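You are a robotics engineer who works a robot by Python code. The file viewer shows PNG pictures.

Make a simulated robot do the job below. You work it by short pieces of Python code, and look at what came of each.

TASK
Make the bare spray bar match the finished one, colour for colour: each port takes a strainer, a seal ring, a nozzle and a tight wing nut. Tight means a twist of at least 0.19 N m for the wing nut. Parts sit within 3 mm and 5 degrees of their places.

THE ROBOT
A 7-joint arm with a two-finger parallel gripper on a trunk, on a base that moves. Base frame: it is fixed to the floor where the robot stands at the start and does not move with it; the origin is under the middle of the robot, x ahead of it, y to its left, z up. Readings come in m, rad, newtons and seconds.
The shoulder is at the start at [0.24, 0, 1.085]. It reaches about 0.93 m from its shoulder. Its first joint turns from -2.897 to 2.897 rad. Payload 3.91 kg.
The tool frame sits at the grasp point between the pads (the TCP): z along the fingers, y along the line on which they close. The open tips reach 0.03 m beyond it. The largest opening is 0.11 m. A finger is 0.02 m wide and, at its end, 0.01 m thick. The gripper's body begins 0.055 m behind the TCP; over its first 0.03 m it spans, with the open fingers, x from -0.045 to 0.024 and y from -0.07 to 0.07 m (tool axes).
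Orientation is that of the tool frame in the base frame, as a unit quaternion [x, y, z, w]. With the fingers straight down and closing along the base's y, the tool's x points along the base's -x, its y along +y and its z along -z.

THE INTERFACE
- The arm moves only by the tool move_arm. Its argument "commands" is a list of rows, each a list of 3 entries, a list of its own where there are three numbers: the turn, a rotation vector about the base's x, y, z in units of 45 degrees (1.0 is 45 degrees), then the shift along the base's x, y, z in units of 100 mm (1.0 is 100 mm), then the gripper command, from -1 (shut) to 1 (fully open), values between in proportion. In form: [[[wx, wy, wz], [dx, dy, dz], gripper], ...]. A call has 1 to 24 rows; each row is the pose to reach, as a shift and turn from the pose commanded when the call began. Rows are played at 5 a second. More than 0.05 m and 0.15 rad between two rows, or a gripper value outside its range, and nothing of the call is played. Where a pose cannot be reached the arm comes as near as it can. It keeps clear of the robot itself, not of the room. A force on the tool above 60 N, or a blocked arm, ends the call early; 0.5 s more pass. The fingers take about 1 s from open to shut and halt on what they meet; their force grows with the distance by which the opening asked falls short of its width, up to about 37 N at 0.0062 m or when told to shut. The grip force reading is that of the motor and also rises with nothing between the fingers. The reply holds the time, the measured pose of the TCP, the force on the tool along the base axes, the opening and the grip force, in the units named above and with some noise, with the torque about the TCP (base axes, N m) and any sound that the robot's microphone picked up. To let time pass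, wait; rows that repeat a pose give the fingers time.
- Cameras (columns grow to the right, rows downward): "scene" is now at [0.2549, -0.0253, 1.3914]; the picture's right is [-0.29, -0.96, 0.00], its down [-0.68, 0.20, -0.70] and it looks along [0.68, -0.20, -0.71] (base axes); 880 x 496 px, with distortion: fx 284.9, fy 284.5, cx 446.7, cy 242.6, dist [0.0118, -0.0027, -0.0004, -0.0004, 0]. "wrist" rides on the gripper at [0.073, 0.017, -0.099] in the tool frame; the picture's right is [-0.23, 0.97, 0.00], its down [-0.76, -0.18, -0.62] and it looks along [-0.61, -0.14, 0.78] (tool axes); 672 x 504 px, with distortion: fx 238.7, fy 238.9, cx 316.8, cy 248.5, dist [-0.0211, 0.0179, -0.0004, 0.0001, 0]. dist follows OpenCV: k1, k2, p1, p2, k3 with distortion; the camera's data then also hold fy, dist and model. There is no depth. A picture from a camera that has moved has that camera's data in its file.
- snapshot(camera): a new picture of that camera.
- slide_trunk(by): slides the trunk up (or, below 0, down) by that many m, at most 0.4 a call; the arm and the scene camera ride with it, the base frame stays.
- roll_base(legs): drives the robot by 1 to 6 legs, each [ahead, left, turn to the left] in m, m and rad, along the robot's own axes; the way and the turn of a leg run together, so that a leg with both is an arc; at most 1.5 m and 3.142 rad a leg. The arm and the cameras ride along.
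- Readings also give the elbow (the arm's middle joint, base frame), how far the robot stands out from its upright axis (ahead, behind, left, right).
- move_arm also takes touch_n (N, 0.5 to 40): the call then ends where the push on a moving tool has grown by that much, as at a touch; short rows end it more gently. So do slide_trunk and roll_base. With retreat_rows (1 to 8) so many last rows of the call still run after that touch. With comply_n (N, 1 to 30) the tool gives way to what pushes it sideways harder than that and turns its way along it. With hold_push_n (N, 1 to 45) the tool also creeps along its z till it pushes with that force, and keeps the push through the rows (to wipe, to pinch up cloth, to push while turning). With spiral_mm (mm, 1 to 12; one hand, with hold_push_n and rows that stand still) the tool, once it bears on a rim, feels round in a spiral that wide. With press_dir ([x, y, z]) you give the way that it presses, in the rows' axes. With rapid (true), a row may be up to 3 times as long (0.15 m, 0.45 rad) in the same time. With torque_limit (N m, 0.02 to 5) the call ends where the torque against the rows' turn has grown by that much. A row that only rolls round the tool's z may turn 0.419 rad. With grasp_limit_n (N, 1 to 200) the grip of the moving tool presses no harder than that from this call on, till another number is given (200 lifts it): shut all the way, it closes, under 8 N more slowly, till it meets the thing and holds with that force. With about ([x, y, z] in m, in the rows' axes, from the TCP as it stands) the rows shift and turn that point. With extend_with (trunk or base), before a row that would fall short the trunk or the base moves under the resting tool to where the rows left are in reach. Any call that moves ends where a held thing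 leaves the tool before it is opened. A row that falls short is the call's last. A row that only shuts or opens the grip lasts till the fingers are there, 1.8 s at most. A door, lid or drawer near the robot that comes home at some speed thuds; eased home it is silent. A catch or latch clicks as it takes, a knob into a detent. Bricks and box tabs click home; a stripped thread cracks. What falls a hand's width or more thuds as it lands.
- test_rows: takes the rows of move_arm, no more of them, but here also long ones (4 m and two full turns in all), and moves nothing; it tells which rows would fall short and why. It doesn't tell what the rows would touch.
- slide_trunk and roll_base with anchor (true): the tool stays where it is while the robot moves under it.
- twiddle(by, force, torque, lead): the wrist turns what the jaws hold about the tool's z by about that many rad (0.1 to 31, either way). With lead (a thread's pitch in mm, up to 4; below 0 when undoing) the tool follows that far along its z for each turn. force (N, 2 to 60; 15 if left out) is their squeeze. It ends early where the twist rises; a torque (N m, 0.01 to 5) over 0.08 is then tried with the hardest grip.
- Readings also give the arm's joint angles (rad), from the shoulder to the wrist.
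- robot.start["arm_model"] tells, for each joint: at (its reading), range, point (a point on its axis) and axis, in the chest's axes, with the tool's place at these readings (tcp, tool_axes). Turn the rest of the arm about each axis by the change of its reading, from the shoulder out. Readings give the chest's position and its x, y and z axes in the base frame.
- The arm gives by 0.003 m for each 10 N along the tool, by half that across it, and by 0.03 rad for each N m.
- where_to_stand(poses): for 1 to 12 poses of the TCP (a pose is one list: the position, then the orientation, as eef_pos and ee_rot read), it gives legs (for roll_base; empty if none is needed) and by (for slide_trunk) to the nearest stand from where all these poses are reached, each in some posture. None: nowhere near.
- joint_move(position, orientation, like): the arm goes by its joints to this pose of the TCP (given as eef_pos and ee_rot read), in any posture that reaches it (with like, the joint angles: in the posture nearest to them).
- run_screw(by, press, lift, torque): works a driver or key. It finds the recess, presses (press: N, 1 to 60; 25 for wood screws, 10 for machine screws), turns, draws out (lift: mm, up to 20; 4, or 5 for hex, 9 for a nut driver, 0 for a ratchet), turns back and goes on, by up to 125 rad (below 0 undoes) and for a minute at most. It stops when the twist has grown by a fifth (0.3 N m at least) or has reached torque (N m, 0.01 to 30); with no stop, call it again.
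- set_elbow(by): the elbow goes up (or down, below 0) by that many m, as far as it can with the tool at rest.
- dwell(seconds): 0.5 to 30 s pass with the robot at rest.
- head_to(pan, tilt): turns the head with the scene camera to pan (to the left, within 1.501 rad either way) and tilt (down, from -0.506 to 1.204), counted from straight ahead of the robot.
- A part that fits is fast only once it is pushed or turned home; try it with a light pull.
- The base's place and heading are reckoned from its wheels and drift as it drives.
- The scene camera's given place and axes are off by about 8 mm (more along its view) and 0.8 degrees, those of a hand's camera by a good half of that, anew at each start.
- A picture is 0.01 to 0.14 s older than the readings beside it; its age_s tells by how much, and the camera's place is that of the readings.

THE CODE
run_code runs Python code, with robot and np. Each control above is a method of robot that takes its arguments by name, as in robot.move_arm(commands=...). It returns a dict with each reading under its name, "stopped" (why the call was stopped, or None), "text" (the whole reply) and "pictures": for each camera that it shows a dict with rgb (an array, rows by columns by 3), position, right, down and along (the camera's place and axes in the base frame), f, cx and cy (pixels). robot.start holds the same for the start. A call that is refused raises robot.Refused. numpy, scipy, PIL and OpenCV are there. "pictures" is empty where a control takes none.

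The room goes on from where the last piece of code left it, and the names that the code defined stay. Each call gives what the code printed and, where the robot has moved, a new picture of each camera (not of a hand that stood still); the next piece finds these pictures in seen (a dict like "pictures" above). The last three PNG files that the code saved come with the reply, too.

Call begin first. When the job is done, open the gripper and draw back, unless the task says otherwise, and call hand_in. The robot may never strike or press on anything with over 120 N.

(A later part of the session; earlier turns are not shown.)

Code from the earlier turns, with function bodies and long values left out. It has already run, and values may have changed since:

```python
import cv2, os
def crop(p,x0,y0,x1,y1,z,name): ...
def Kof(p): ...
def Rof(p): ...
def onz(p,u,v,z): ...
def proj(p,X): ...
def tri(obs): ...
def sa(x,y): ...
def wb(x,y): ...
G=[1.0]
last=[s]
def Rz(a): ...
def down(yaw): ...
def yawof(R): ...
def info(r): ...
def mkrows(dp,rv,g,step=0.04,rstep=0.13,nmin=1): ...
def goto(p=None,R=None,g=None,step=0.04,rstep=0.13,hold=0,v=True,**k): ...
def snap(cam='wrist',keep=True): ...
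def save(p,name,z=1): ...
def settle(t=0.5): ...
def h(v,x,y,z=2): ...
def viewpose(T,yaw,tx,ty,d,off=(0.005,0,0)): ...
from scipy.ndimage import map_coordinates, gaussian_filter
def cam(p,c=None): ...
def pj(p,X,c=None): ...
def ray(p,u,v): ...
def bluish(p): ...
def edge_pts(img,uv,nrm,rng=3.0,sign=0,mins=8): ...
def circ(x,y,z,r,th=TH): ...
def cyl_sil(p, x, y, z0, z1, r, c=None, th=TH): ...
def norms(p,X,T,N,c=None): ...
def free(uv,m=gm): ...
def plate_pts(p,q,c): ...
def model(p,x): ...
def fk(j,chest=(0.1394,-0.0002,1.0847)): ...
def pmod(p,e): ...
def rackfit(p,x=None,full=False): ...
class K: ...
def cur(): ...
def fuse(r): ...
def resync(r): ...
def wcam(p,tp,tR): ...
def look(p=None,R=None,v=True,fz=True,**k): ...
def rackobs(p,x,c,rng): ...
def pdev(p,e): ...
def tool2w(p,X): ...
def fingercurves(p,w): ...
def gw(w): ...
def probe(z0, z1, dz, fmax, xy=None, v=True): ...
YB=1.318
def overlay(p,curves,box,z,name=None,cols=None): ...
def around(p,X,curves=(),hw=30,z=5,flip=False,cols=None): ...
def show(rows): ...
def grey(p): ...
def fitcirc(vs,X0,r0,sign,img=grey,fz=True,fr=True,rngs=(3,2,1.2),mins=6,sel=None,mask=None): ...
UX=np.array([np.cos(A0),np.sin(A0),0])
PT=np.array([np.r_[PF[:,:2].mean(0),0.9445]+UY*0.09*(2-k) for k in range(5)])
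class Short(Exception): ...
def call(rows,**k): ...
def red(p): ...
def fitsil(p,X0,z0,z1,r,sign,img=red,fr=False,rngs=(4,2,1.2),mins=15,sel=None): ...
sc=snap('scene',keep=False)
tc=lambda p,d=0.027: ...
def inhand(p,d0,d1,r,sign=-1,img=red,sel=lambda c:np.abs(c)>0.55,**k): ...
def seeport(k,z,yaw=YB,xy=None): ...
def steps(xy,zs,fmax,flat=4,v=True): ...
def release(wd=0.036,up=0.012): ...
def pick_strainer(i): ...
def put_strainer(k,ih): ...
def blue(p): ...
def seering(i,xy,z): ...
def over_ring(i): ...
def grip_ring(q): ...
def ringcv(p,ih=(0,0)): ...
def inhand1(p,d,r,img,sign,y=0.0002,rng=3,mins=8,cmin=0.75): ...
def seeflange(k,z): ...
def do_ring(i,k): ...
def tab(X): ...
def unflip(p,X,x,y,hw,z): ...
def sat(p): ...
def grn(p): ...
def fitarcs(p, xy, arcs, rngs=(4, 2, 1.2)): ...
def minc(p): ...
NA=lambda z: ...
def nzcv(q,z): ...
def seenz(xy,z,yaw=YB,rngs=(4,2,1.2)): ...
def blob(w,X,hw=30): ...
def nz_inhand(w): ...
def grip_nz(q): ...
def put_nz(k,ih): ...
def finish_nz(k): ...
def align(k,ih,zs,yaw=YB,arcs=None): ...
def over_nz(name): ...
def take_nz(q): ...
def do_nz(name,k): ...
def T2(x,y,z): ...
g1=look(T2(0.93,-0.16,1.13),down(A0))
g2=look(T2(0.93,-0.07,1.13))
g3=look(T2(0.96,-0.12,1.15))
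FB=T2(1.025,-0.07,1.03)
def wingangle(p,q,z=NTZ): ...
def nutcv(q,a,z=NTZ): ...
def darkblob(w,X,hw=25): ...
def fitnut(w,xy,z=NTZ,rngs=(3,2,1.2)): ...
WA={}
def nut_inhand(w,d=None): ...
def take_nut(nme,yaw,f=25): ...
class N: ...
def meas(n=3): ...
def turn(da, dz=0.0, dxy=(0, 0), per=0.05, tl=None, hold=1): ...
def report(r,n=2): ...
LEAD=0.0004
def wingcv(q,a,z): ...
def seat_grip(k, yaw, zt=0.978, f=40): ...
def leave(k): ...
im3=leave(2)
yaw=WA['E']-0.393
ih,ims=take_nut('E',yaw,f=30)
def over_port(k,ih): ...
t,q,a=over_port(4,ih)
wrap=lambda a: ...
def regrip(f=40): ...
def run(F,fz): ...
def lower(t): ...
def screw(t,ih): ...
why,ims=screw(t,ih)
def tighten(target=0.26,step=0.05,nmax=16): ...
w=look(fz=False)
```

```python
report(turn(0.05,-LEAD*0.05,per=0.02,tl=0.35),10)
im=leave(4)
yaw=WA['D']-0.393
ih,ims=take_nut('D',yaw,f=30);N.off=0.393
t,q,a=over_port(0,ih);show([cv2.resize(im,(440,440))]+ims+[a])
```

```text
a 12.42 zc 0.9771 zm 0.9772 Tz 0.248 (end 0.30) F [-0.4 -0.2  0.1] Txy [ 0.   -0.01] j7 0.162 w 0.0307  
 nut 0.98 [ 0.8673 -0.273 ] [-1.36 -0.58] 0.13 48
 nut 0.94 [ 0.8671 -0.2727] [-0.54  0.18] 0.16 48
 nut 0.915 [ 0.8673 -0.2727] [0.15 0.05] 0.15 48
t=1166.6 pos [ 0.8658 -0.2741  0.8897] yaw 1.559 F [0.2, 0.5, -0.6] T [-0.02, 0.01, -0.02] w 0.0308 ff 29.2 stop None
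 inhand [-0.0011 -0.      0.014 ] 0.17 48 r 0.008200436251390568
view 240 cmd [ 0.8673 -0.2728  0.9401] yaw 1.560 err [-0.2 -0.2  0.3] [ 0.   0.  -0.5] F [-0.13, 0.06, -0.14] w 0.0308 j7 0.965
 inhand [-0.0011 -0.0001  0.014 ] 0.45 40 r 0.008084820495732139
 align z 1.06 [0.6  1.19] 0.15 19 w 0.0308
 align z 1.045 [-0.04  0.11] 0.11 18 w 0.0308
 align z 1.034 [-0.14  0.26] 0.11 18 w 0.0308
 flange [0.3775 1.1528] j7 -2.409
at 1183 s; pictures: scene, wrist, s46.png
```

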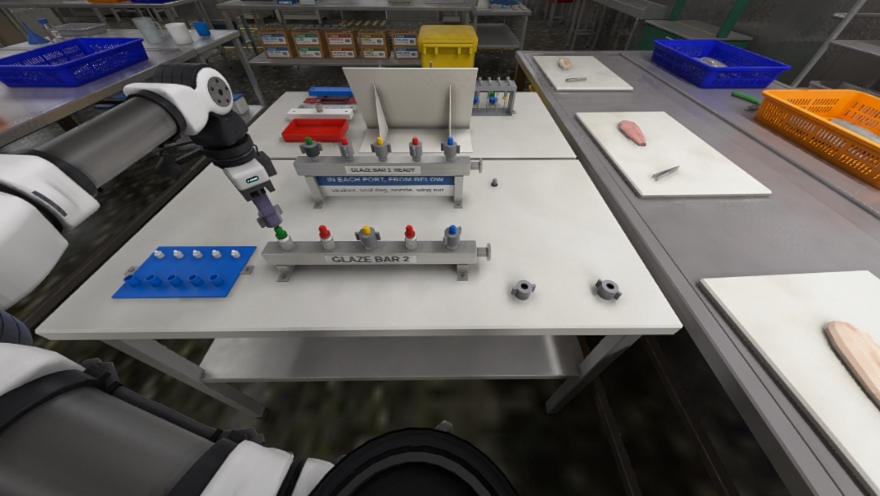

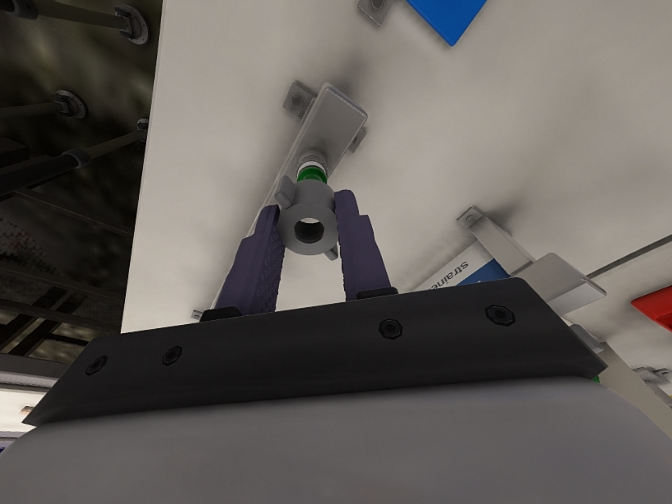

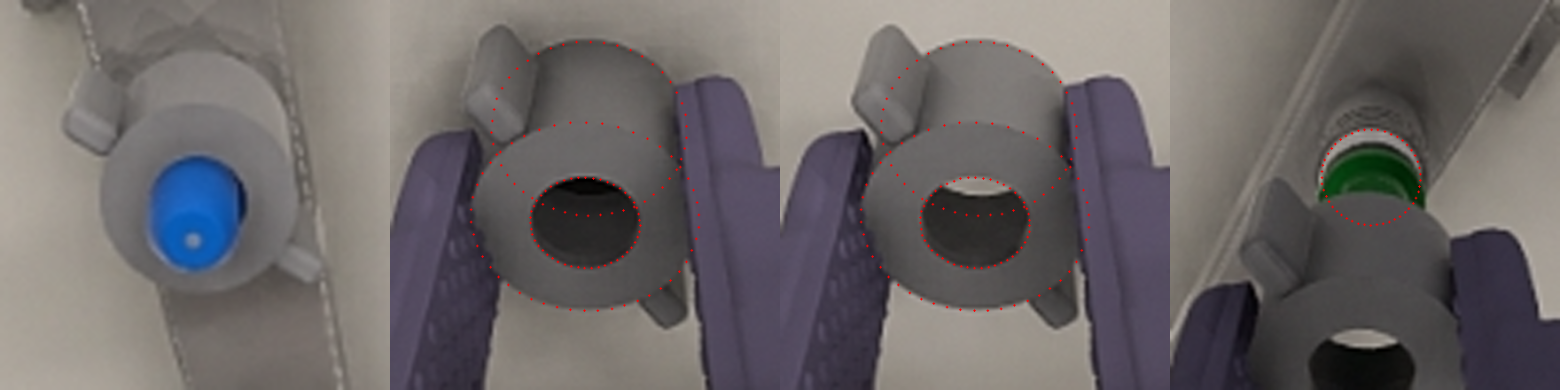

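```python
why,ims=screw(t,ih)
if why=='torque' and N.a>11.5:
    print(tighten(0.265));w=look(fz=False);ims.append(around(w,tc(w,0.022),hw=55,z=3))
show(ims)
```

```text
contact 0.981 [-1.29 -2.96  1.66] True
Traceback (most recent call last):
  File "code67", line 2, in <module>
    why,ims=screw(t,ih)
            ~~~~~^^^^^^
  File "code64", line 27, in screw
    F,a=lower(t);ims=[a];N.ih=ih.copy();N.a=0;N.log=[]
        ~~~~~^^^
  File "code64", line 24, in lower
    if not(hit and z<0.9835 and F[2]>2): show([a]);raise Exception('nut not on thread')
                                                   ^^^^^^^^^^^^^^^^^^^^^^^^^^^^^^^^^^^^
Exception: nut not on thread
at 1196 s; pictures: scene, wrist, s47.png
```

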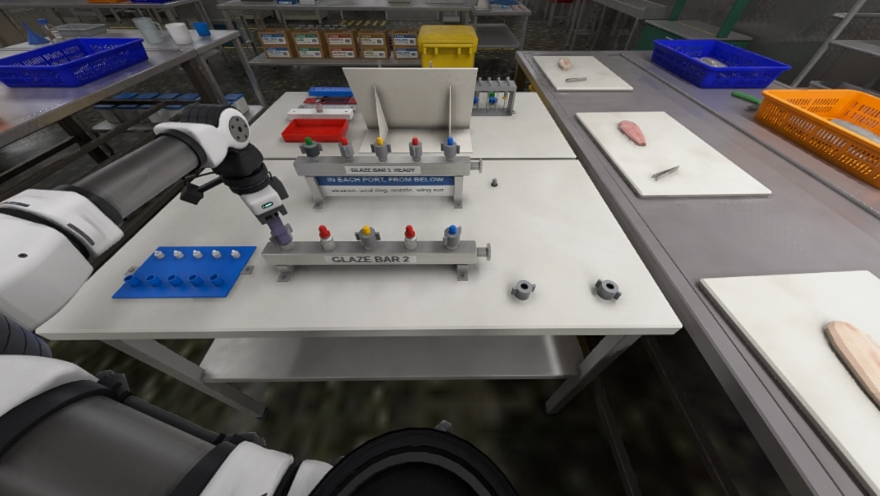

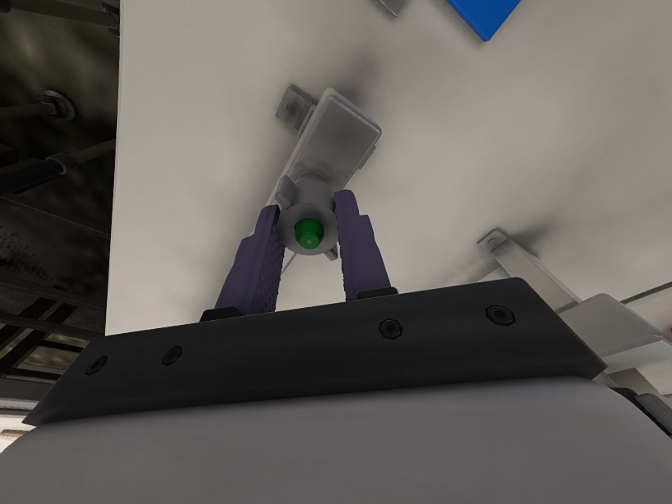

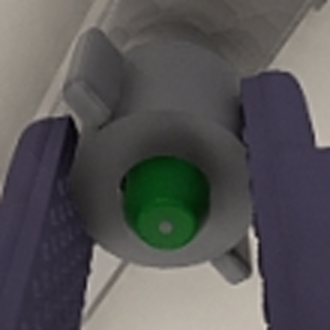

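```python
def screw2(F,ih,ims):
    N.ih=ih.copy();N.a=0;N.log=[]
    d=np.clip(F[:2],-3,3)/6.7e3*0.7;r=goto(K.p+[d[0],d[1],-0.0003],hold=2,v=False);T,F=report(r)
    why,F=run(F,3.5)
    while why=='limit':
        if N.a>4: assert K.p[2]<0.9805,'not sinking'
        F,a=regrip();ims.append(a);why,F=run(F,1.5)
    print(why)
    if why=='torque' and N.a>11.5: print(tighten(0.265))
    w=look(fz=False,v=False);ims.append(around(w,tc(w,0.022),hw=55,z=3));return why,ims
why,ims=screw2(np.array([-1.29,-2.96,1.66]),ih,[]);show(ims)
```

```text
a 0.00 zc 0.9807 zm 0.9823 Tz 0.005 (end -0.02) F [-1.4 -2.8  1.9] Txy [-0.07  0.02] j7 -2.436 w 0.0308  
a 0.35 zc 0.9804 zm 0.9821 Tz 0.075 (end 0.04) F [-0.7 -2.5  2.5] Txy [-0.03  0.04] j7 -2.096 w 0.0308  
a 0.70 zc 0.9801 zm 0.9819 Tz 0.010 (end 0.05) F [0.9 0.2 2.7] Txy [-0.04  0.02] j7 -1.758 w 0.0308  
a 1.50 zc 0.9797 zm 0.9816 Tz 0.040 (end 0.04) F [1.1 0.2 5.2] Txy [0.   0.02] j7 -0.967 w 0.0308  
a 2.30 zc 0.9796 zm 0.9808 Tz 0.040 (end 0.05) F [1.1 0.1 3.1] Txy [-0.01  0.  ] j7 -0.171 w 0.0308  
a 3.10 zc 0.9792 zm 0.9804 Tz 0.020 (end 0.07) F [ 0.9 -0.1  3.4] Txy [ 0.02 -0.02] j7 0.625 w 0.0308  
a 3.90 zc 0.9789 zm 0.9800 Tz 0.040 (end 0.03) F [0.6 0.1 2.7] Txy [0.02 0.01] j7 1.41 w 0.0308  
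a 4.70 zc 0.9785 zm 0.9796 Tz 0.070 (end 0.05) F [1.  0.1 3.2] Txy [-0.    0.02] j7 2.21 w 0.0308  
a 5.29 zc 0.9782 zm 0.9798 Tz 0.065 (end 0.07) F [ 1.3 -0.2  2.9] Txy [-0.01 -0.01] j7 2.805 w 0.0308  
regrip: back 3.93 off -0.39
a 5.29 zc 0.9790 zm 0.9796 Tz -0.010 (end 0.03) F [-0.5 -0.  -0.1] Txy [-0.01 -0.02] j7 -1.107 w 0.0308  
a 6.09 zc 0.9785 zm 0.9793 Tz 0.015 (end 0.05) F [ 0.  -0.3 -0.1] Txy [-0.01  0.  ] j7 -0.312 w 0.0308  
a 6.89 zc 0.9780 zm 0.9795 Tz -0.015 (end 0.02) F [ 0.1 -0.8  0. ] Txy [ 0. -0.] j7 0.478 w 0.0308  
a 7.69 zc 0.9775 zm 0.9791 Tz 0.035 (end 0.02) F [-1.1 -2.6 -0.1] Txy [ 0.03 -0.01] j7 1.279 w 0.0308  
a 8.49 zc 0.9771 zm 0.9778 Tz 0.010 (end 0.07) F [ 0.2 -0.2  2.3] Txy [-0.  0.] j7 2.073 w 0.0308  
a 9.22 zc 0.9769 zm 0.9775 Tz 0.040 (end 0.05) F [-3.1  0.5 -0.1] Txy [ 0.   -0.02] j7 2.803 w 0.0308  
regrip: back 5.50 off 0.39
a 9.22 zc 0.9776 zm 0.9785 Tz 0.015 (end 0.01) F [-0.5 -0.9  0.1] Txy [-0.02  0.03] j7 -2.651 w 0.031  
a 10.02 zc 0.9771 zm 0.9781 Tz 0.010 (end 0.04) F [ 0.2 -0.2 -0.2] Txy [0.   0.04] j7 -1.866 w 0.031  
a 10.82 zc 0.9766 zm 0.9770 Tz 0.045 (end 0.06) F [-3.2 -0.1  0. ] Txy [ 0.   -0.05] j7 -1.077 w 0.031  
a 11.17 zc 0.9763 zm 0.9768 Tz 0.045 (end 0.04) F [-3.3  0.6  2.5] Txy [0.   0.02] j7 -0.726 w 0.031  
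a 11.52 zc 0.9763 zm 0.9767 Tz 0.020 (end 0.07) F [0.7 0.2 2.6] Txy [-0.04  0.02] j7 -0.389 w 0.031  
a 11.87 zc 0.9762 zm 0.9765 Tz 0.000 (end 0.03) F [-0.   0.2  0.2] Txy [ 0.   -0.02] j7 -0.04 w 0.031  
a 12.21 zc 0.9764 zm 0.9764 Tz 0.000 (end 0.01) F [-0.  -0.2  0.3] Txy [ 0.   -0.01] j7 0.304 w 0.031 stopped in row 8: the torque grew by the amount asked; the commanded pose is now the measured one 
torque
a 12.23 zc 0.9764 zm 0.9764 Tz 0.138 (end 0.20) F [ 0.  -0.2  0.1] Txy [-0.  0.] j7 0.316 w 0.031  
a 12.28 zc 0.9764 zm 0.9764 Tz 0.178 (end 0.17) F [-0.1 -0.2 -0.1] Txy [-0.01 -0.01] j7 0.367 w 0.031  
a 12.33 zc 0.9764 zm 0.9764 Tz 0.208 (end 0.24) F [ 0.1 -0.3 -0. ] Txy [0.01 0.01] j7 0.419 w 0.031  
a 12.38 zc 0.9763 zm 0.9764 Tz 0.254 (end 0.30) F [-0.1 -0.1  0. ] Txy [ 0.01 -0.  ] j7 0.468 w 0.031  
a 12.41 zc 0.9763 zm 0.9763 Tz 0.262 (end 0.33) F [-0.2 -0.4  0.1] Txy [-0.01  0.  ] j7 0.501 w 0.031  
a 12.45 zc 0.9763 zm 0.9763 Tz 0.298 (end 0.31) F [ 0.1 -0.2  0.2] Txy [-0.02 -0.01] j7 0.532 w 0.031  
final twist 0.28
True
at 1304 s; pictures: scene, wrist, s48.png
```

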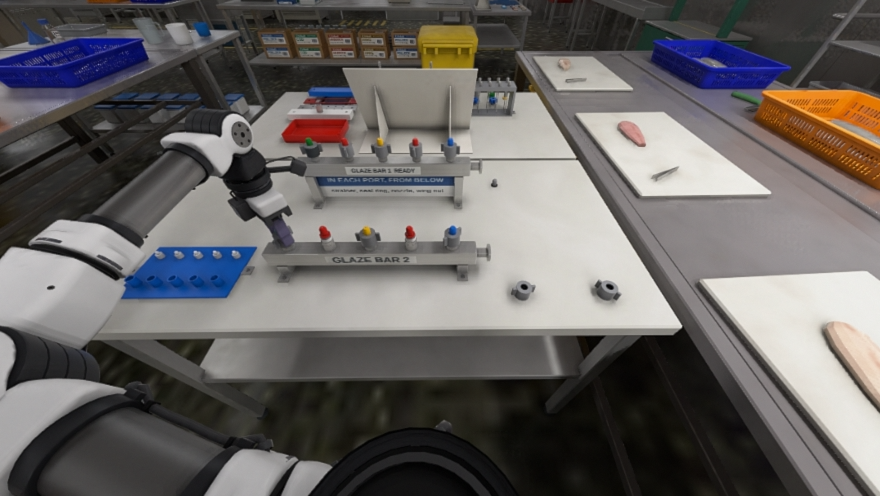

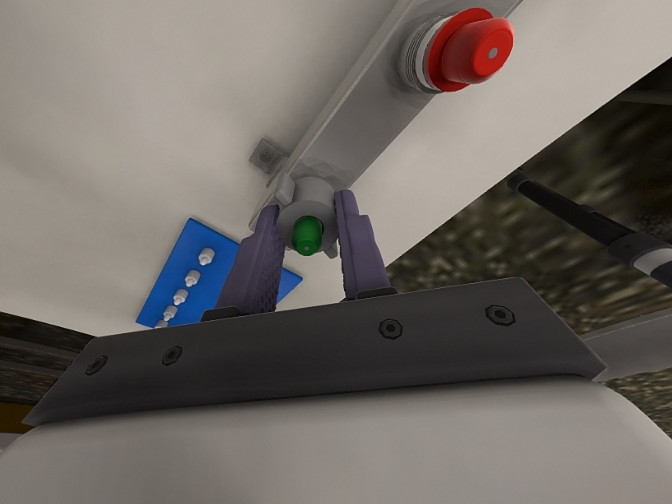

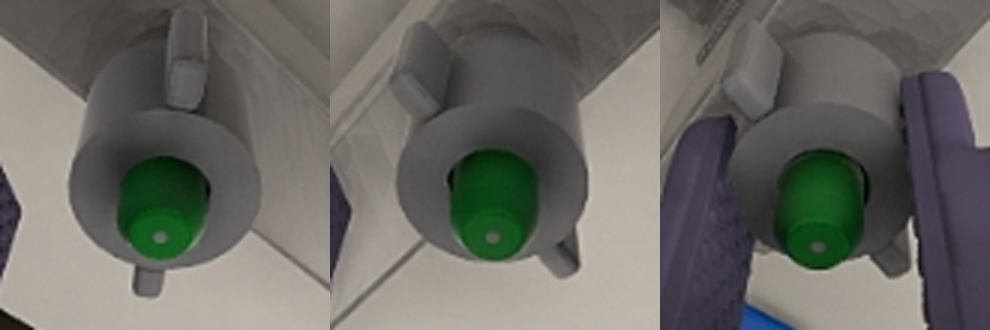

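```python
def lower(t):
    z,F,hit=steps(t,[1.02,1.008,1.002,0.998,0.994,0.990,0.987,0.985,0.984,0.983,0.982,0.981,0.980,0.979],2.0,flat=3,v=False);print('contact',z,F,hit)
    w=look(fz=False,v=False);a=around(w,tc(w,0.022),hw=55,z=3)
    if not(hit and z<0.9835 and F[2]>1): show([a]);raise Exception('nut not on thread')
    return F,a
im=leave(0)
def do_nut(nme,k,off):
    ih,i1=take_nut(nme,WA[nme]-off,f=30);N.off=off
    t,q,a=over_port(k,ih);F,b=lower(t);why,ims=screw2(F,ih,[b]);return why,i1+[a],ims
why,i1,i2=do_nut('B',1,0.393);show([[cv2.resize(im,(440,440))]+i1,i2])
```

```text
nut 0.98 [ 0.5782 -0.5794] [-0.22  0.39] 0.14 48
 nut 0.94 [ 0.5781 -0.5791] [-0.2   0.38] 0.12 48
 nut 0.915 [ 0.5787 -0.5792] [ 0.61 -0.02] 0.11 48
t=1329.5 pos [ 0.5788 -0.5792  0.8892] yaw 1.068 F [-0.6, -0.8, 0.3] T [0.01, 0.01, 0.02] w 0.0309 ff 28.8 stop None
 inhand [-0.     0.     0.014] 0.11 48 r 0.008199980725493118
view 253 cmd [ 0.5785 -0.5793  0.94  ] yaw 1.069 err [-0.4 -0.5 -0.1] [ 1.4  1.4 -1.3] F [-0.16, 0.16, -0.27] w 0.0308 j7 0.344
 inhand [0.     0.0001 0.014 ] 0.42 33 r 0.008117648923319495
 align z 1.06 [0.97 0.22] 0.14 19 w 0.0308
 align z 1.045 [0.65 0.57] 0.1 19 w 0.0308
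 align z 1.034 [ 0.74 -0.36] 0.09 19 w 0.0308
 flange [1.5454 0.2852] j7 -2.641
contact 0.981 [-4.33 -1.54  1.8 ] True
a 0.00 zc 0.9807 zm 0.9830 Tz 0.005 (end 0.02) F [-3.6  0.4  3.8] Txy [-0.04  0.03] j7 -2.667 w 0.0308  
a 0.35 zc 0.9806 zm 0.9828 Tz 0.045 (end 0.04) F [-0.7 -0.3  4. ] Txy [-0.02  0.08] j7 -2.337 w 0.0308  
a 0.70 zc 0.9805 zm 0.9826 Tz 0.045 (end 0.06) F [-0.8  0.3  3.3] Txy [0.01 0.04] j7 -1.997 w 0.0308  
a 1.50 zc 0.9802 zm 0.9813 Tz 0.025 (end 0.06) F [-0.3 -0.2  4.2] Txy [-0.03  0.06] j7 -1.211 w 0.0308  
a 2.30 zc 0.9799 zm 0.9810 Tz 0.055 (end 0.07) F [-3.5  0.8  3.7] Txy [0.   0.04] j7 -0.421 w 0.0308  
a 3.10 zc 0.9796 zm 0.9816 Tz 0.025 (end 0.01) F [-3.6  0.1  1.7] Txy [-0.02 -0.02] j7 0.377 w 0.0308  
a 3.90 zc 0.9791 zm 0.9812 Tz 0.030 (end 0.06) F [ 0.1 -0.5  4.3] Txy [-0.01  0.08] j7 1.173 w 0.0308  
a 4.70 zc 0.9789 zm 0.9795 Tz 0.035 (end 0.06) F [ 0.3 -0.2  3. ] Txy [0.   0.02] j7 1.977 w 0.0308  
a 5.50 zc 0.9785 zm 0.9791 Tz 0.025 (end 0.02) F [0.7 0.1 2.9] Txy [0.   0.02] j7 2.773 w 0.0308  
regrip: back 3.93 off -0.39
a 5.50 zc 0.9792 zm 0.9794 Tz 0.015 (end 0.03) F [-0.2  0.3 -0.1] Txy [-0.01  0.  ] j7 -1.107 w 0.0309  
a 6.30 zc 0.9787 zm 0.9790 Tz 0.055 (end 0.07) F [-0.  -0.1  0.2] Txy [0.02 0.02] j7 -0.325 w 0.0309  
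a 7.10 zc 0.9783 zm 0.9792 Tz 0.025 (end 0.02) F [0.2 0.2 0.1] Txy [0.02 0.  ] j7 0.463 w 0.0309  
a 7.90 zc 0.9778 zm 0.9788 Tz -0.005 (end 0.04) F [-0.2 -0.1 -0.3] Txy [-0.01  0.01] j7 1.253 w 0.0309  
a 8.70 zc 0.9773 zm 0.9777 Tz -0.005 (end 0.05) F [ 0.  -0.5 -0. ] Txy [-0.01 -0.01] j7 2.046 w 0.0309  
a 9.45 zc 0.9768 zm 0.9773 Tz -0.005 (end 0.07) F [-0.1 -0.1  0. ] Txy [0.02 0.  ] j7 2.8 w 0.0309  
regrip: back 5.50 off 0.39
a 9.45 zc 0.9775 zm 0.9774 Tz 0.005 (end -0.01) F [-0.7 -0.5 -0.1] Txy [0.02 0.02] j7 -2.642 w 0.0309  
a 10.25 zc 0.9770 zm 0.9765 Tz 0.000 (end 0.04) F [ 0.3 -0.2  0.2] Txy [0. 0.] j7 -1.866 w 0.0309  
a 11.05 zc 0.9766 zm 0.9761 Tz 0.035 (end 0.04) F [ 0.3 -0.   0. ] Txy [ 0.   -0.02] j7 -1.082 w 0.0309  
a 11.40 zc 0.9763 zm 0.9757 Tz 0.020 (end 0.02) F [-0.1  0.2  0.5] Txy [0.   0.01] j7 -0.737 w 0.0309  
a 11.75 zc 0.9760 zm 0.9755 Tz 0.030 (end 0.07) F [-0.   0.1 -0. ] Txy [-0. -0.] j7 -0.387 w 0.0309  
a 12.10 zc 0.9757 zm 0.9754 Tz 0.050 (end 0.08) F [0.7 0.  2.2] Txy [0.   0.02] j7 -0.042 w 0.0309  
a 12.25 zc 0.9753 zm 0.9753 Tz -0.160 (end -0.17) F [-0.6  0.4  0. ] Txy [-0.01  0.01] j7 0.105 w 0.0309 stopped in row 4: the torque grew by the amount asked; the commanded pose is now the measured one 
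torque
a 12.27 zc 0.9753 zm 0.9753 Tz 0.180 (end 0.16) F [-0.1 -0.3  0. ] Txy [ 0.01 -0.01] j7 0.112 w 0.0309  
a 12.32 zc 0.9753 zm 0.9753 Tz 0.190 (end 0.23) F [ 0.1 -0.1  0.1] Txy [0.01 0.  ] j7 0.164 w 0.0309  
a 12.37 zc 0.9753 zm 0.9753 Tz 0.264 (end 0.26) F [-0.1 -0.3  0. ] Txy [ 0. -0.] j7 0.211 w 0.0309  
a 12.40 zc 0.9752 zm 0.9752 Tz 0.284 (end 0.29) F [-0.1 -0.1  0.1] Txy [0. 0.] j7 0.244 w 0.0309  
final twist 0.265
True
at 1460 s; pictures: scene, wrist, s49.png
```

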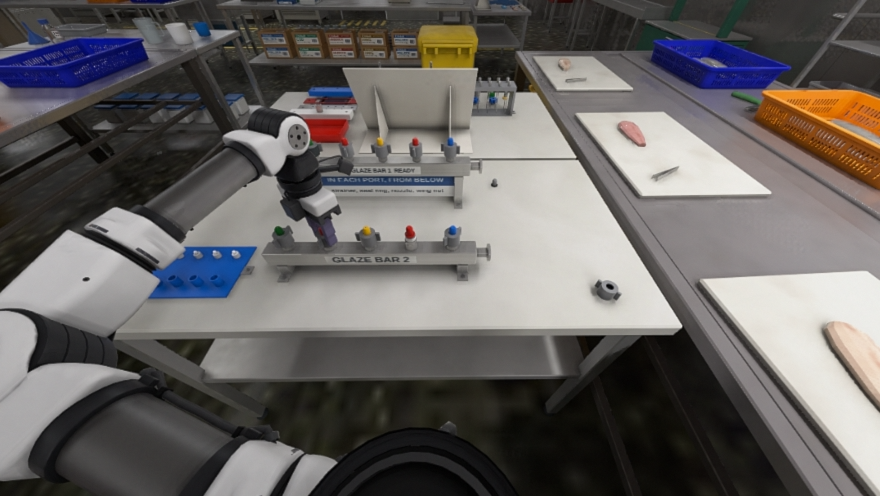

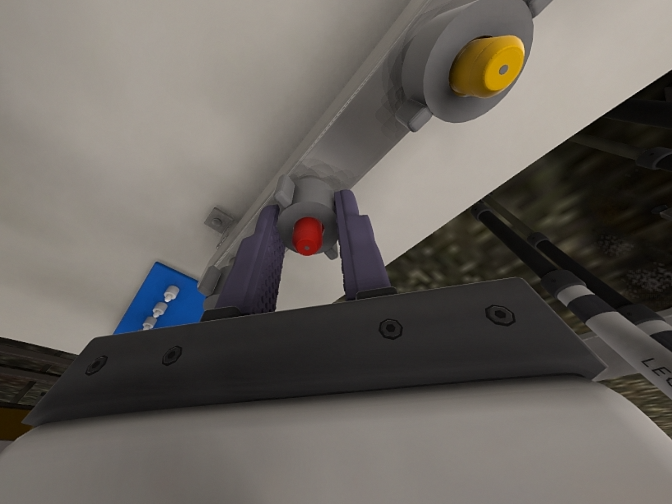

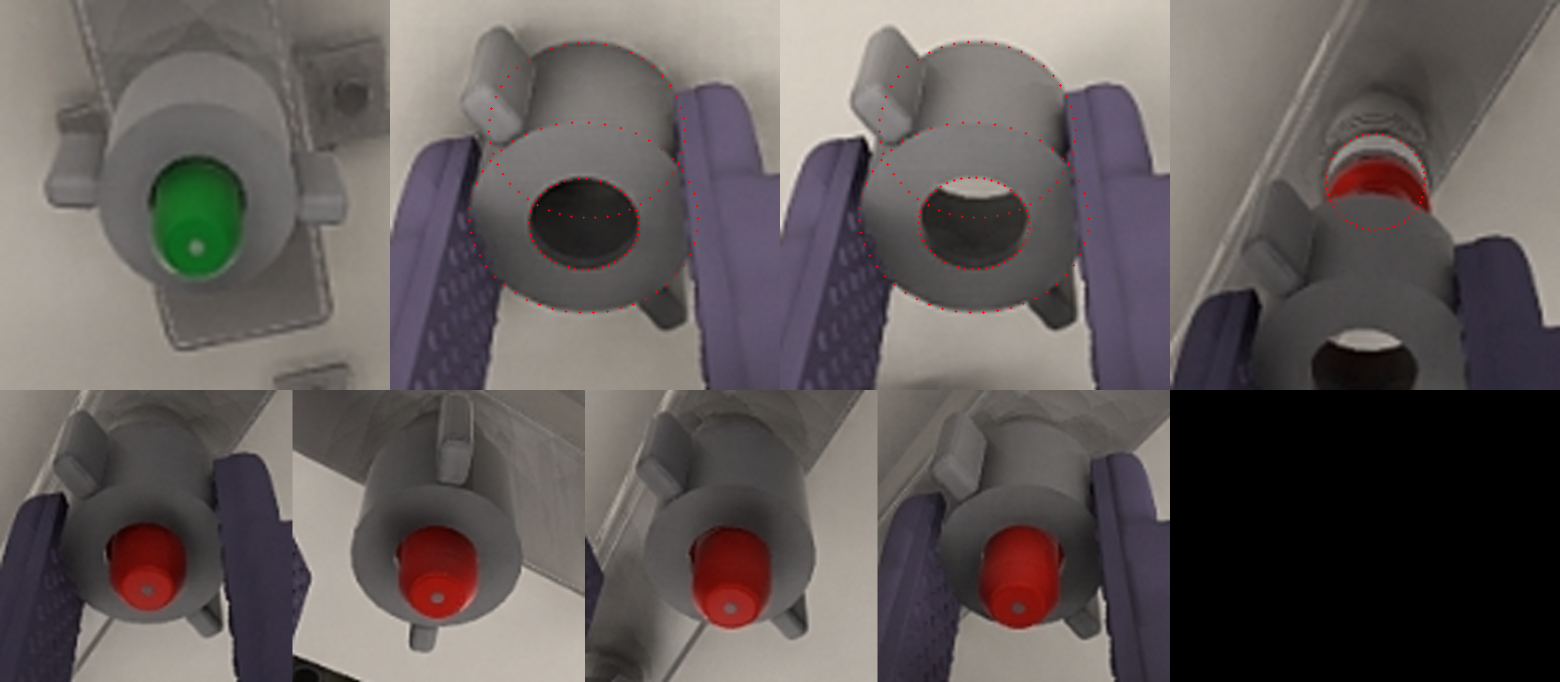

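```python
im=leave(1)
why,i1,i2=do_nut('C',3,-0.393);show([[cv2.resize(im,(440,440))]+i1,i2])
```

```text
nut 0.98 [ 0.5299 -0.7566] [ 0.05 -0.38] 0.13 48
 nut 0.94 [ 0.5306 -0.757 ] [ 0.71 -0.49] 0.11 48
 nut 0.915 [ 0.5309 -0.7575] [ 0.37 -0.59] 0.1 48
t=1486.5 pos [ 0.5296 -0.7569  0.8908] yaw 0.866 F [-0.4, 0.1, -0.2] T [-0.03, 0.05, -0.04] w 0.0311 ff 29.0 stop None
 inhand [-0.0003  0.      0.014 ] 0.16 48 r 0.008171837943443134
view 266 cmd [ 0.5307 -0.7573  0.9397] yaw 0.866 err [-0.1  0.2 -1.3] [-1.2 -1.6  0.5] F [0.17, 0.1, -0.39] w 0.0311 j7 0.426
 inhand [-0.0003  0.      0.014 ] 0.27 29 r 0.008134853625721339
 align z 1.06 [0.18 0.98] 0.13 19 w 0.0311
 align z 1.045 [ 0.58 -0.91] 0.12 19 w 0.0311
 align z 1.034 [0.11 0.41] 0.1 19 w 0.0311
 flange [0.5252 0.5072] j7 -2.723
contact 0.981 [-3.53  1.    2.18] True
a 0.00 zc 0.9807 zm 0.9825 Tz -0.020 (end 0.01) F [-0.6  0.2  3.7] Txy [-0.    0.19] j7 -2.747 w 0.0311  
a 0.35 zc 0.9806 zm 0.9823 Tz 0.040 (end 0.06) F [-0.6  0.1  4.1] Txy [0.01 0.06] j7 -2.414 w 0.0311  
a 0.70 zc 0.9805 zm 0.9821 Tz 0.040 (end 0.04) F [0.6 0.  3.1] Txy [ 0.03 -0.02] j7 -2.065 w 0.0311  
a 1.50 zc 0.9801 zm 0.9818 Tz -0.005 (end 0.05) F [0.6 0.  2.5] Txy [0.02 0.02] j7 -1.29 w 0.0311  
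a 2.30 zc 0.9797 zm 0.9814 Tz 0.065 (end 0.04) F [ 0.8 -0.7  3.3] Txy [0.02 0.  ] j7 -0.501 w 0.0311  
a 3.10 zc 0.9794 zm 0.9802 Tz 0.035 (end 0.00) F [ 1.2 -0.4  5.6] Txy [ 0.02 -0.01] j7 0.298 w 0.0311  
a 3.90 zc 0.9793 zm 0.9798 Tz 0.025 (end 0.06) F [ 0.4 -0.4  3.6] Txy [0.   0.01] j7 1.105 w 0.0311  
a 4.70 zc 0.9790 zm 0.9804 Tz 0.050 (end 0.04) F [ 0.4 -0.1  3.2] Txy [0.03 0.02] j7 1.902 w 0.0311  
a 5.50 zc 0.9786 zm 0.9800 Tz 0.050 (end 0.04) F [ 0.8 -0.3  3.3] Txy [0.02 0.02] j7 2.697 w 0.0311  
a 5.60 zc 0.9785 zm 0.9800 Tz 0.065 (end 0.05) F [ 0.5 -0.2  3.6] Txy [0.02 0.02] j7 2.801 w 0.0311  
regrip: back 5.50 off 0.39
a 5.60 zc 0.9793 zm 0.9797 Tz -0.030 (end -0.01) F [-3.5  1.  -0. ] Txy [-0.01 -0.02] j7 -2.627 w 0.0306  
a 6.40 zc 0.9788 zm 0.9794 Tz 0.005 (end 0.06) F [ 0.1 -0.1  0. ] Txy [-0.02 -0.05] j7 -1.857 w 0.0306  
a 7.20 zc 0.9784 zm 0.9794 Tz 0.045 (end 0.03) F [-3.2  1.3  0. ] Txy [-0.04 -0.02] j7 -1.077 w 0.0306  
a 8.00 zc 0.9779 zm 0.9790 Tz 0.005 (end 0.05) F [ 0.3 -0.1 -0. ] Txy [-0.02 -0.02] j7 -0.291 w 0.0306  
a 8.80 zc 0.9774 zm 0.9777 Tz 0.035 (end 0.06) F [ 0.2 -0.1  2.7] Txy [0.   0.02] j7 0.499 w 0.0306  
a 9.60 zc 0.9772 zm 0.9773 Tz -0.020 (end 0.04) F [0.1 0.  0.3] Txy [0. 0.] j7 1.297 w 0.0306  
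a 10.40 zc 0.9768 zm 0.9762 Tz 0.055 (end 0.06) F [-0.5  0.1  0. ] Txy [0.02 0.  ] j7 2.105 w 0.0306  
a 10.75 zc 0.9765 zm 0.9761 Tz 0.010 (end 0.06) F [ 0.1 -0.1  0. ] Txy [0.   0.02] j7 2.445 w 0.0306  
a 11.10 zc 0.9762 zm 0.9759 Tz 0.050 (end 0.05) F [0.  0.8 2.7] Txy [0.02 0.04] j7 2.793 w 0.0306  
regrip: back 3.93 off -0.39
a 11.10 zc 0.9769 zm 0.9771 Tz -0.015 (end 0.00) F [ 0.3 -0.6  0. ] Txy [0. 0.] j7 -1.066 w 0.0307  
a 11.45 zc 0.9766 zm 0.9770 Tz 0.045 (end 0.03) F [ 3.1 -1.2  2.7] Txy [0.02 0.06] j7 -0.726 w 0.0307  
a 11.80 zc 0.9766 zm 0.9778 Tz 0.035 (end 0.05) F [-0.2  0.1 -0.1] Txy [0.02 0.02] j7 -0.387 w 0.0307  
a 12.15 zc 0.9763 zm 0.9776 Tz 0.090 (end 0.10) F [-0.4  0.5  0.3] Txy [0.01 0.  ] j7 -0.049 w 0.0307  
a 12.29 zc 0.9776 zm 0.9776 Tz -0.210 (end -0.24) F [0.2 0.1 0. ] Txy [ 0.   -0.01] j7 0.089 w 0.0307 stopped in row 4: the torque grew by the amount asked; the commanded pose is now the measured one 
torque
a 12.31 zc 0.9776 zm 0.9776 Tz 0.204 (end 0.24) F [-0.1 -0.3 -0.3] Txy [-0.   -0.01] j7 0.099 w 0.0307  
a 12.36 zc 0.9776 zm 0.9775 Tz 0.258 (end 0.23) F [-0.2 -0.1 -0. ] Txy [0.01 0.02] j7 0.147 w 0.0307  
a 12.40 zc 0.9776 zm 0.9775 Tz 0.280 (end 0.27) F [-0.3 -0.2  0.1] Txy [ 0.01 -0.  ] j7 0.18 w 0.0307  
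final twist 0.25875000000000004
True
at 1617 s; pictures: scene, wrist, s50.png
```

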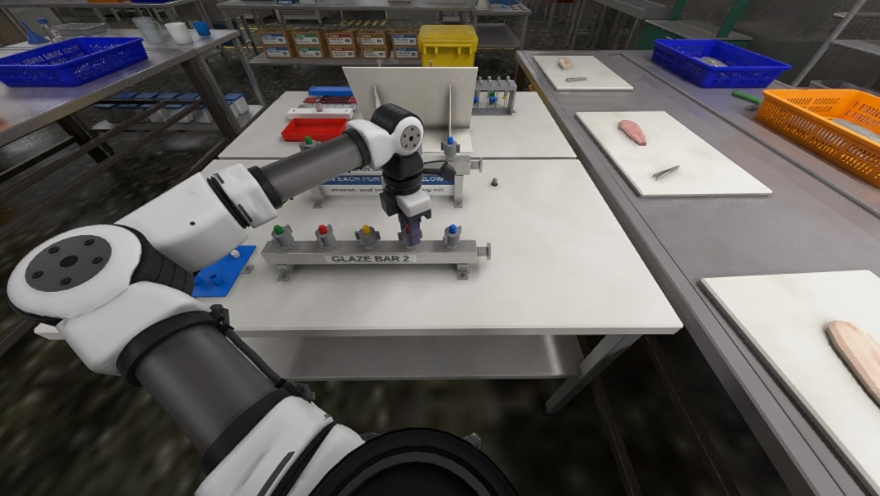

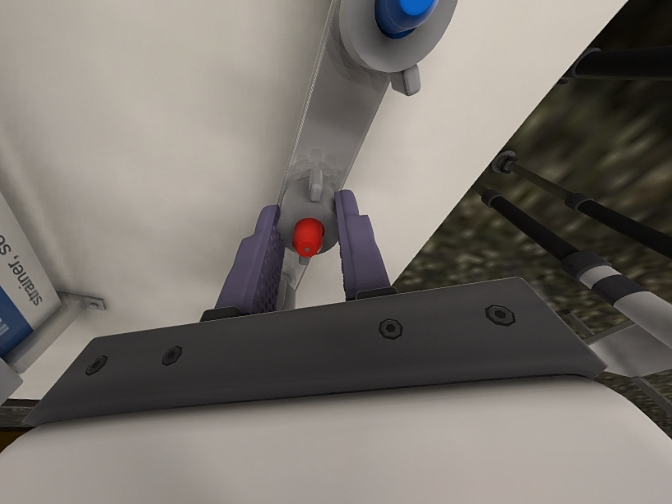

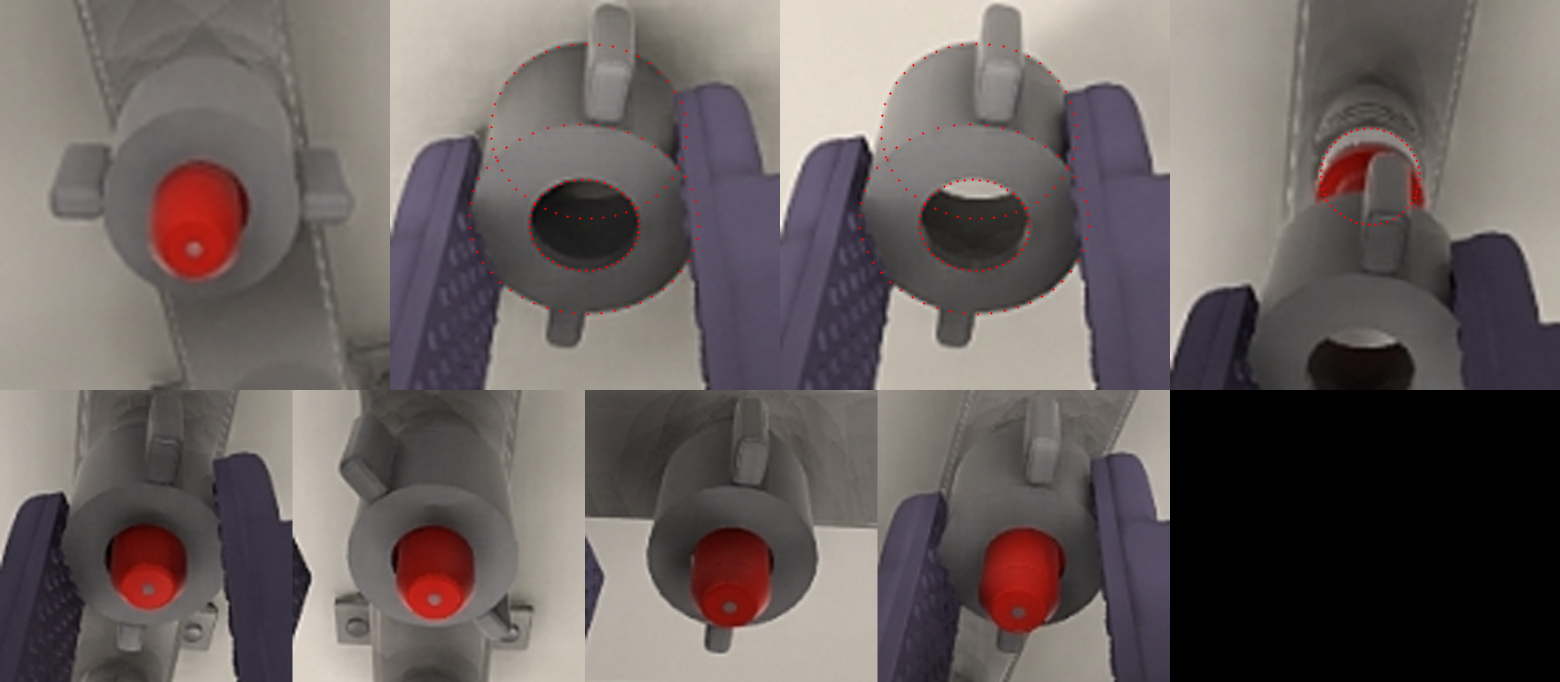

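```python
leave(3);goto([K.p[0],K.p[1],1.06],g=1,v=False)
fv=[];fw=[]
for k in range(5): fv.append(look([PT[k,0],PT[k,1],1.05],down(YB),v=False))
for k in (4,3,2,1,0): fw.insert(0,look(PT[k]*[1,1,0]-0.04*UX+[0,0,1.05],down(0.1),v=False))
def dotpix(p,X):
    # centre of the small grey orifice in the nozzle's tip
    u,v=pj(p,X)[0];s_=gaussian_filter(sat(p),0.8);best=None
    us=np.arange(u-4,u+4,.1);vs=np.arange(v-4,v+4,.1);U,V=np.meshgrid(us,vs)
    d=map_coordinates(gaussian_filter(sat(p),2.5)-s_,[V,U],order=3);i=np.unravel_index(np.argmax(d),d.shape);return (p,U[i],V[i])
for k in range(5):
    X,e=tri([dotpix(p,np.r_[PT[k,:2],0.979]) for p in(fv[k],fw[k])]);print(k+1,'tip offset mm',np.round((X[:2]-PT[k,:2])*1e3,1),'z %.4f'%X[2],np.round(e,4))
cvs=lambda k:[circ(*PT[k,:2],0.9640,0.017),circ(*PT[k,:2],0.979,0.0048)[::2]]
show([[around(fv[k],np.r_[PT[k,:2],0.96],cvs(k),hw=39,z=4,flip=True) for k in range(5)],[around(fw[k],np.r_[PT[k,:2],0.96],cvs(k),hw=39,z=4,flip=True) for k in range(5)],[around(g2,T2(1.048,-0.083,1.023),[circ(*T2(1.048,-0.083,1.042-0.015),0.017),circ(*T2(1.048,-0.083,1.042),0.0048)[::2]],hw=39,z=4,flip=True)]])
```

```text
1 tip offset mm [-0.1  0.9] z 0.9814 [0.0001 0.0001]
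2 tip offset mm [ 0.4 -0.2] z 0.9804 [0.0008 0.0008]
3 tip offset mm [0.3 0. ] z 0.9777 [0.0003 0.0003]
4 tip offset mm [1.  0.4] z 0.9777 [0.0001 0.0001]
5 tip offset mm [ 0.4 -0.1] z 0.9778 [0. 0.]
at 1641 s; pictures: scene, wrist, s51.png
```

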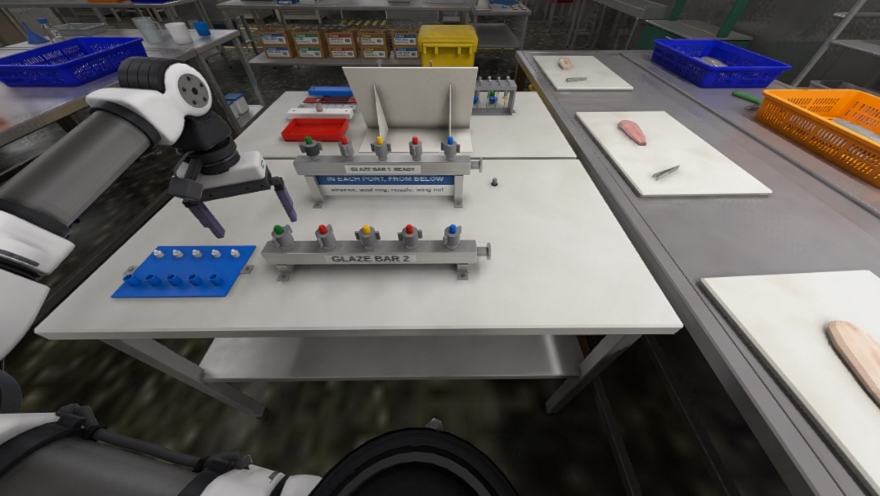

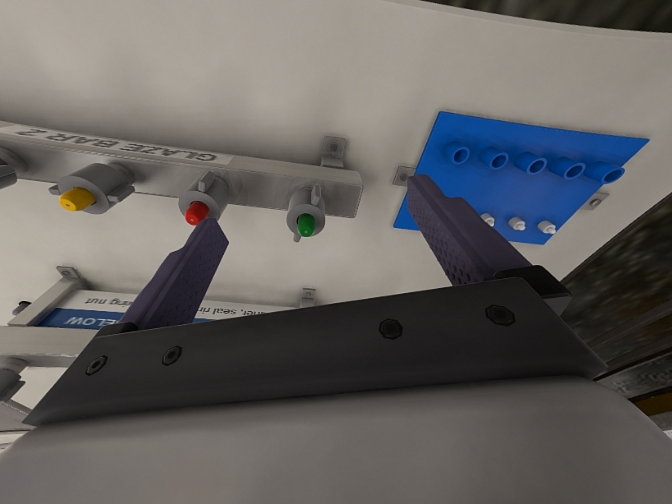

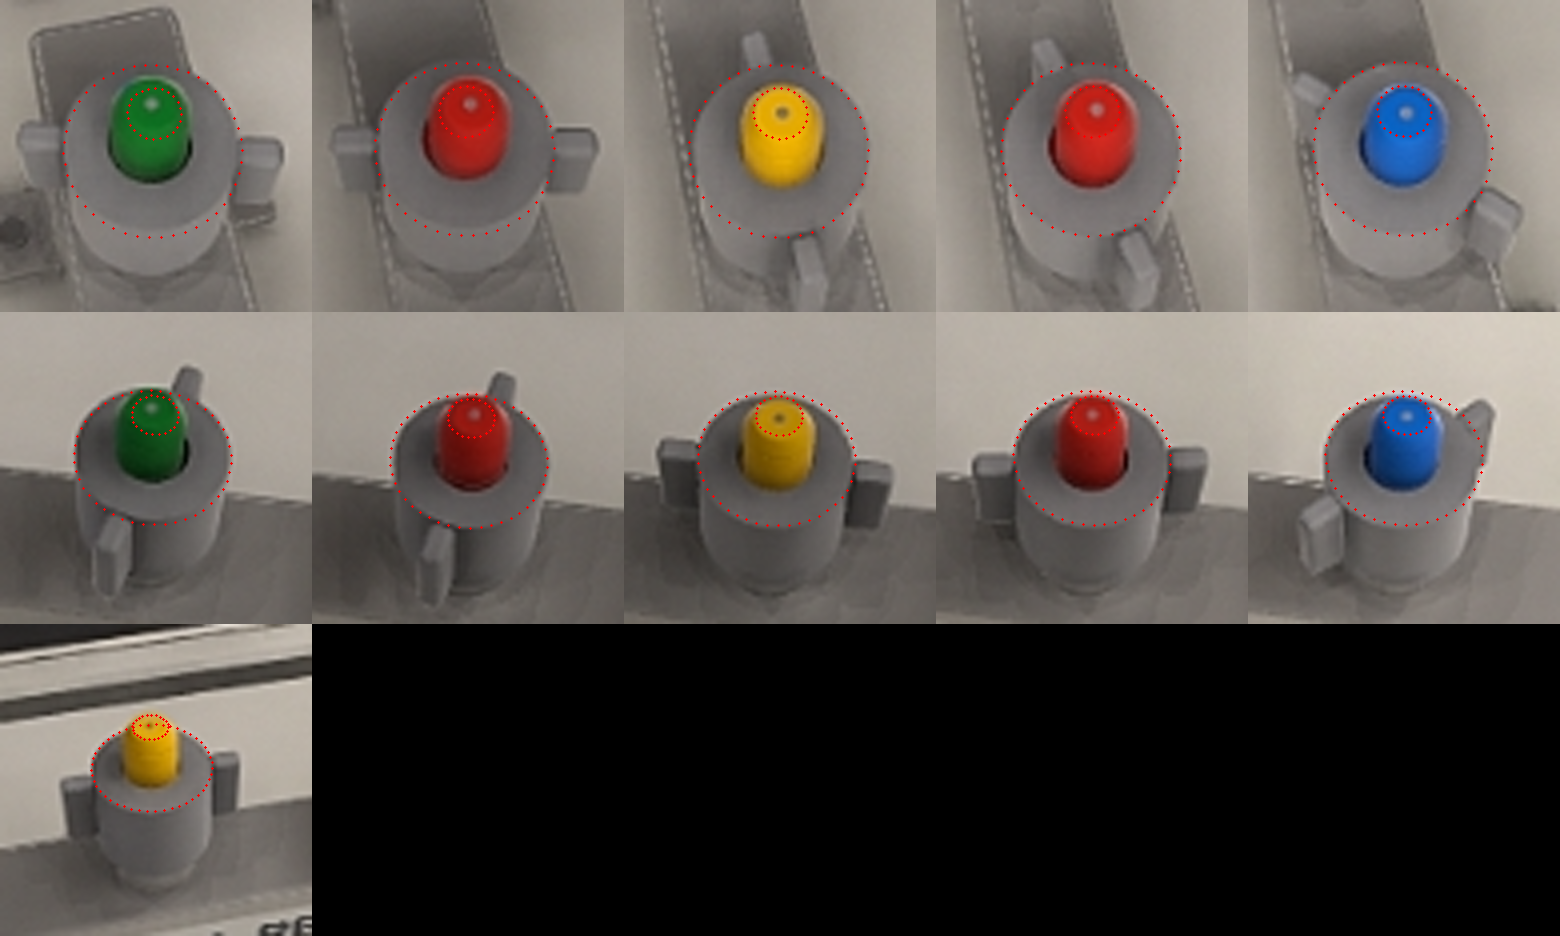

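```python
goto([K.p[0],K.p[1],1.15],g=1);goto([0.56,0.02,1.2],down(0.5));settle(2)
sc=snap('scene',keep=False);crop(sc,240,120,540,300,5,'final.png')
```

```text
t=1642.0 pos [ 0.7467 -0.0914  1.1494] yaw 0.102 F [-0.2, -0.2, 0.9] T [0.01, 0.03, 0.0] w 0.1097 ff 0.0 stop None
Traceback (most recent call last):
  File "code72", line 2, in <module>
    goto([K.p[0],K.p[1],1.15],g=1);goto([0.56,0.02,1.2],down(0.5));settle(2)
                                   ~~~~^^^^^^^^^^^^^^^^^^^^^^^^^^^
  File "code3", line 29, in goto
    r=call(rows+[rows[-1]]*hold,**k); break
  File "code23", line 11, in call
    resync(r); raise Short(str(e)+str(er)+r['text'])
               ^^^^^^^^^^^^^^^^^^^^^^^^^^^^^^^^^^^^^
Short: [ 0.0376 -0.0221 -0.0099][ 0.0034  0.0029 -0.0789]time_s: 1643.4
eef_pos: [0.5976, -0.0021, 1.1901]
ee_rot: [-0.209, 0.978, 0.002, -0.001]
contact_force: [-1.0, -0.7, 0.0]
torque: [0.01, -0.03, -0.02]
width: 0.1097
finger_force: 0.1
joint angles: [-1.609, 1.958, 1.08, 1.6, 1.124, 2.011, 2.525]
elbow: [0.2759, 0.0281, 1.2273]
out of reach, approached as far as the arm can: row 5 (row 5: the arm would meet the robot's body; short by 0.008 m and 0.017 rad)
joints allow a turn about the tool's z of: [0.349, 0.0]
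trunk travel left (down, up): [-0.59, 0.092]
robot x, y, heading: [0.0176, -0.2993, -0.006]
stands out: [0.626, 0.34, 0.395, 0.34]
chest position: [0.1598, -0.3004, 1.076]
chest axes: [[1.0, -0.0029, -0.0002], [0.0029, 1.0, 0.0001], [0.0002, -0.0001, 1.0]]
head pan, tilt: [-0.25, 0.799]
at 1643 s; pictures: scene, wrist
```

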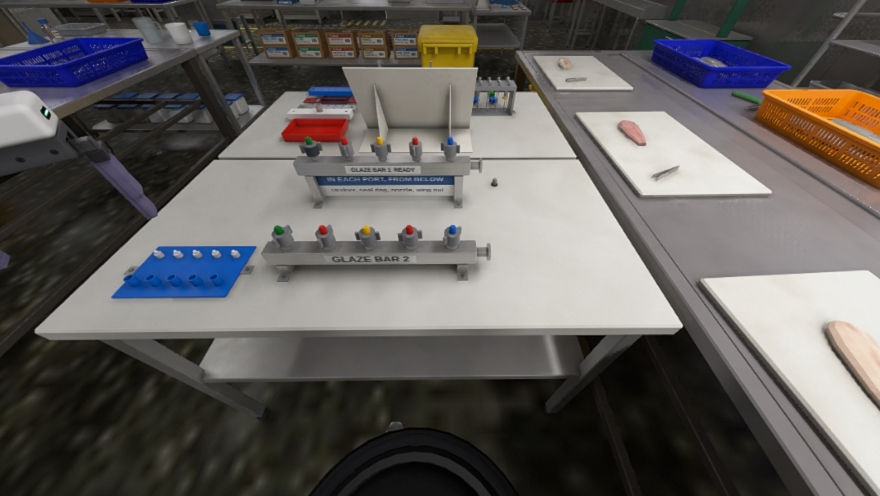

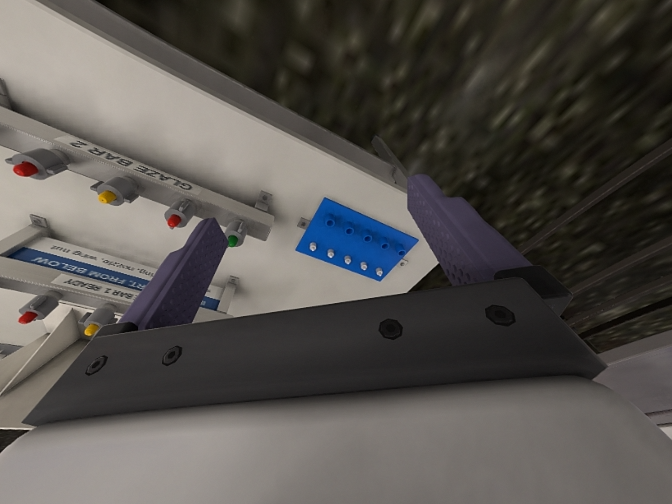

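```python
info(settle(2));sc=snap('scene',keep=False);crop(sc,240,120,540,300,5,'final.png')
```

```text
t=1645.4 pos [ 0.5978 -0.0021  1.19  ] yaw 0.419 F [-0.3, -0.2, -1.8] T [0.0, 0.0, 0.05] w 0.1097 ff 0.1 stop None
at 1645 s; pictures: scene, wrist, final.png
```

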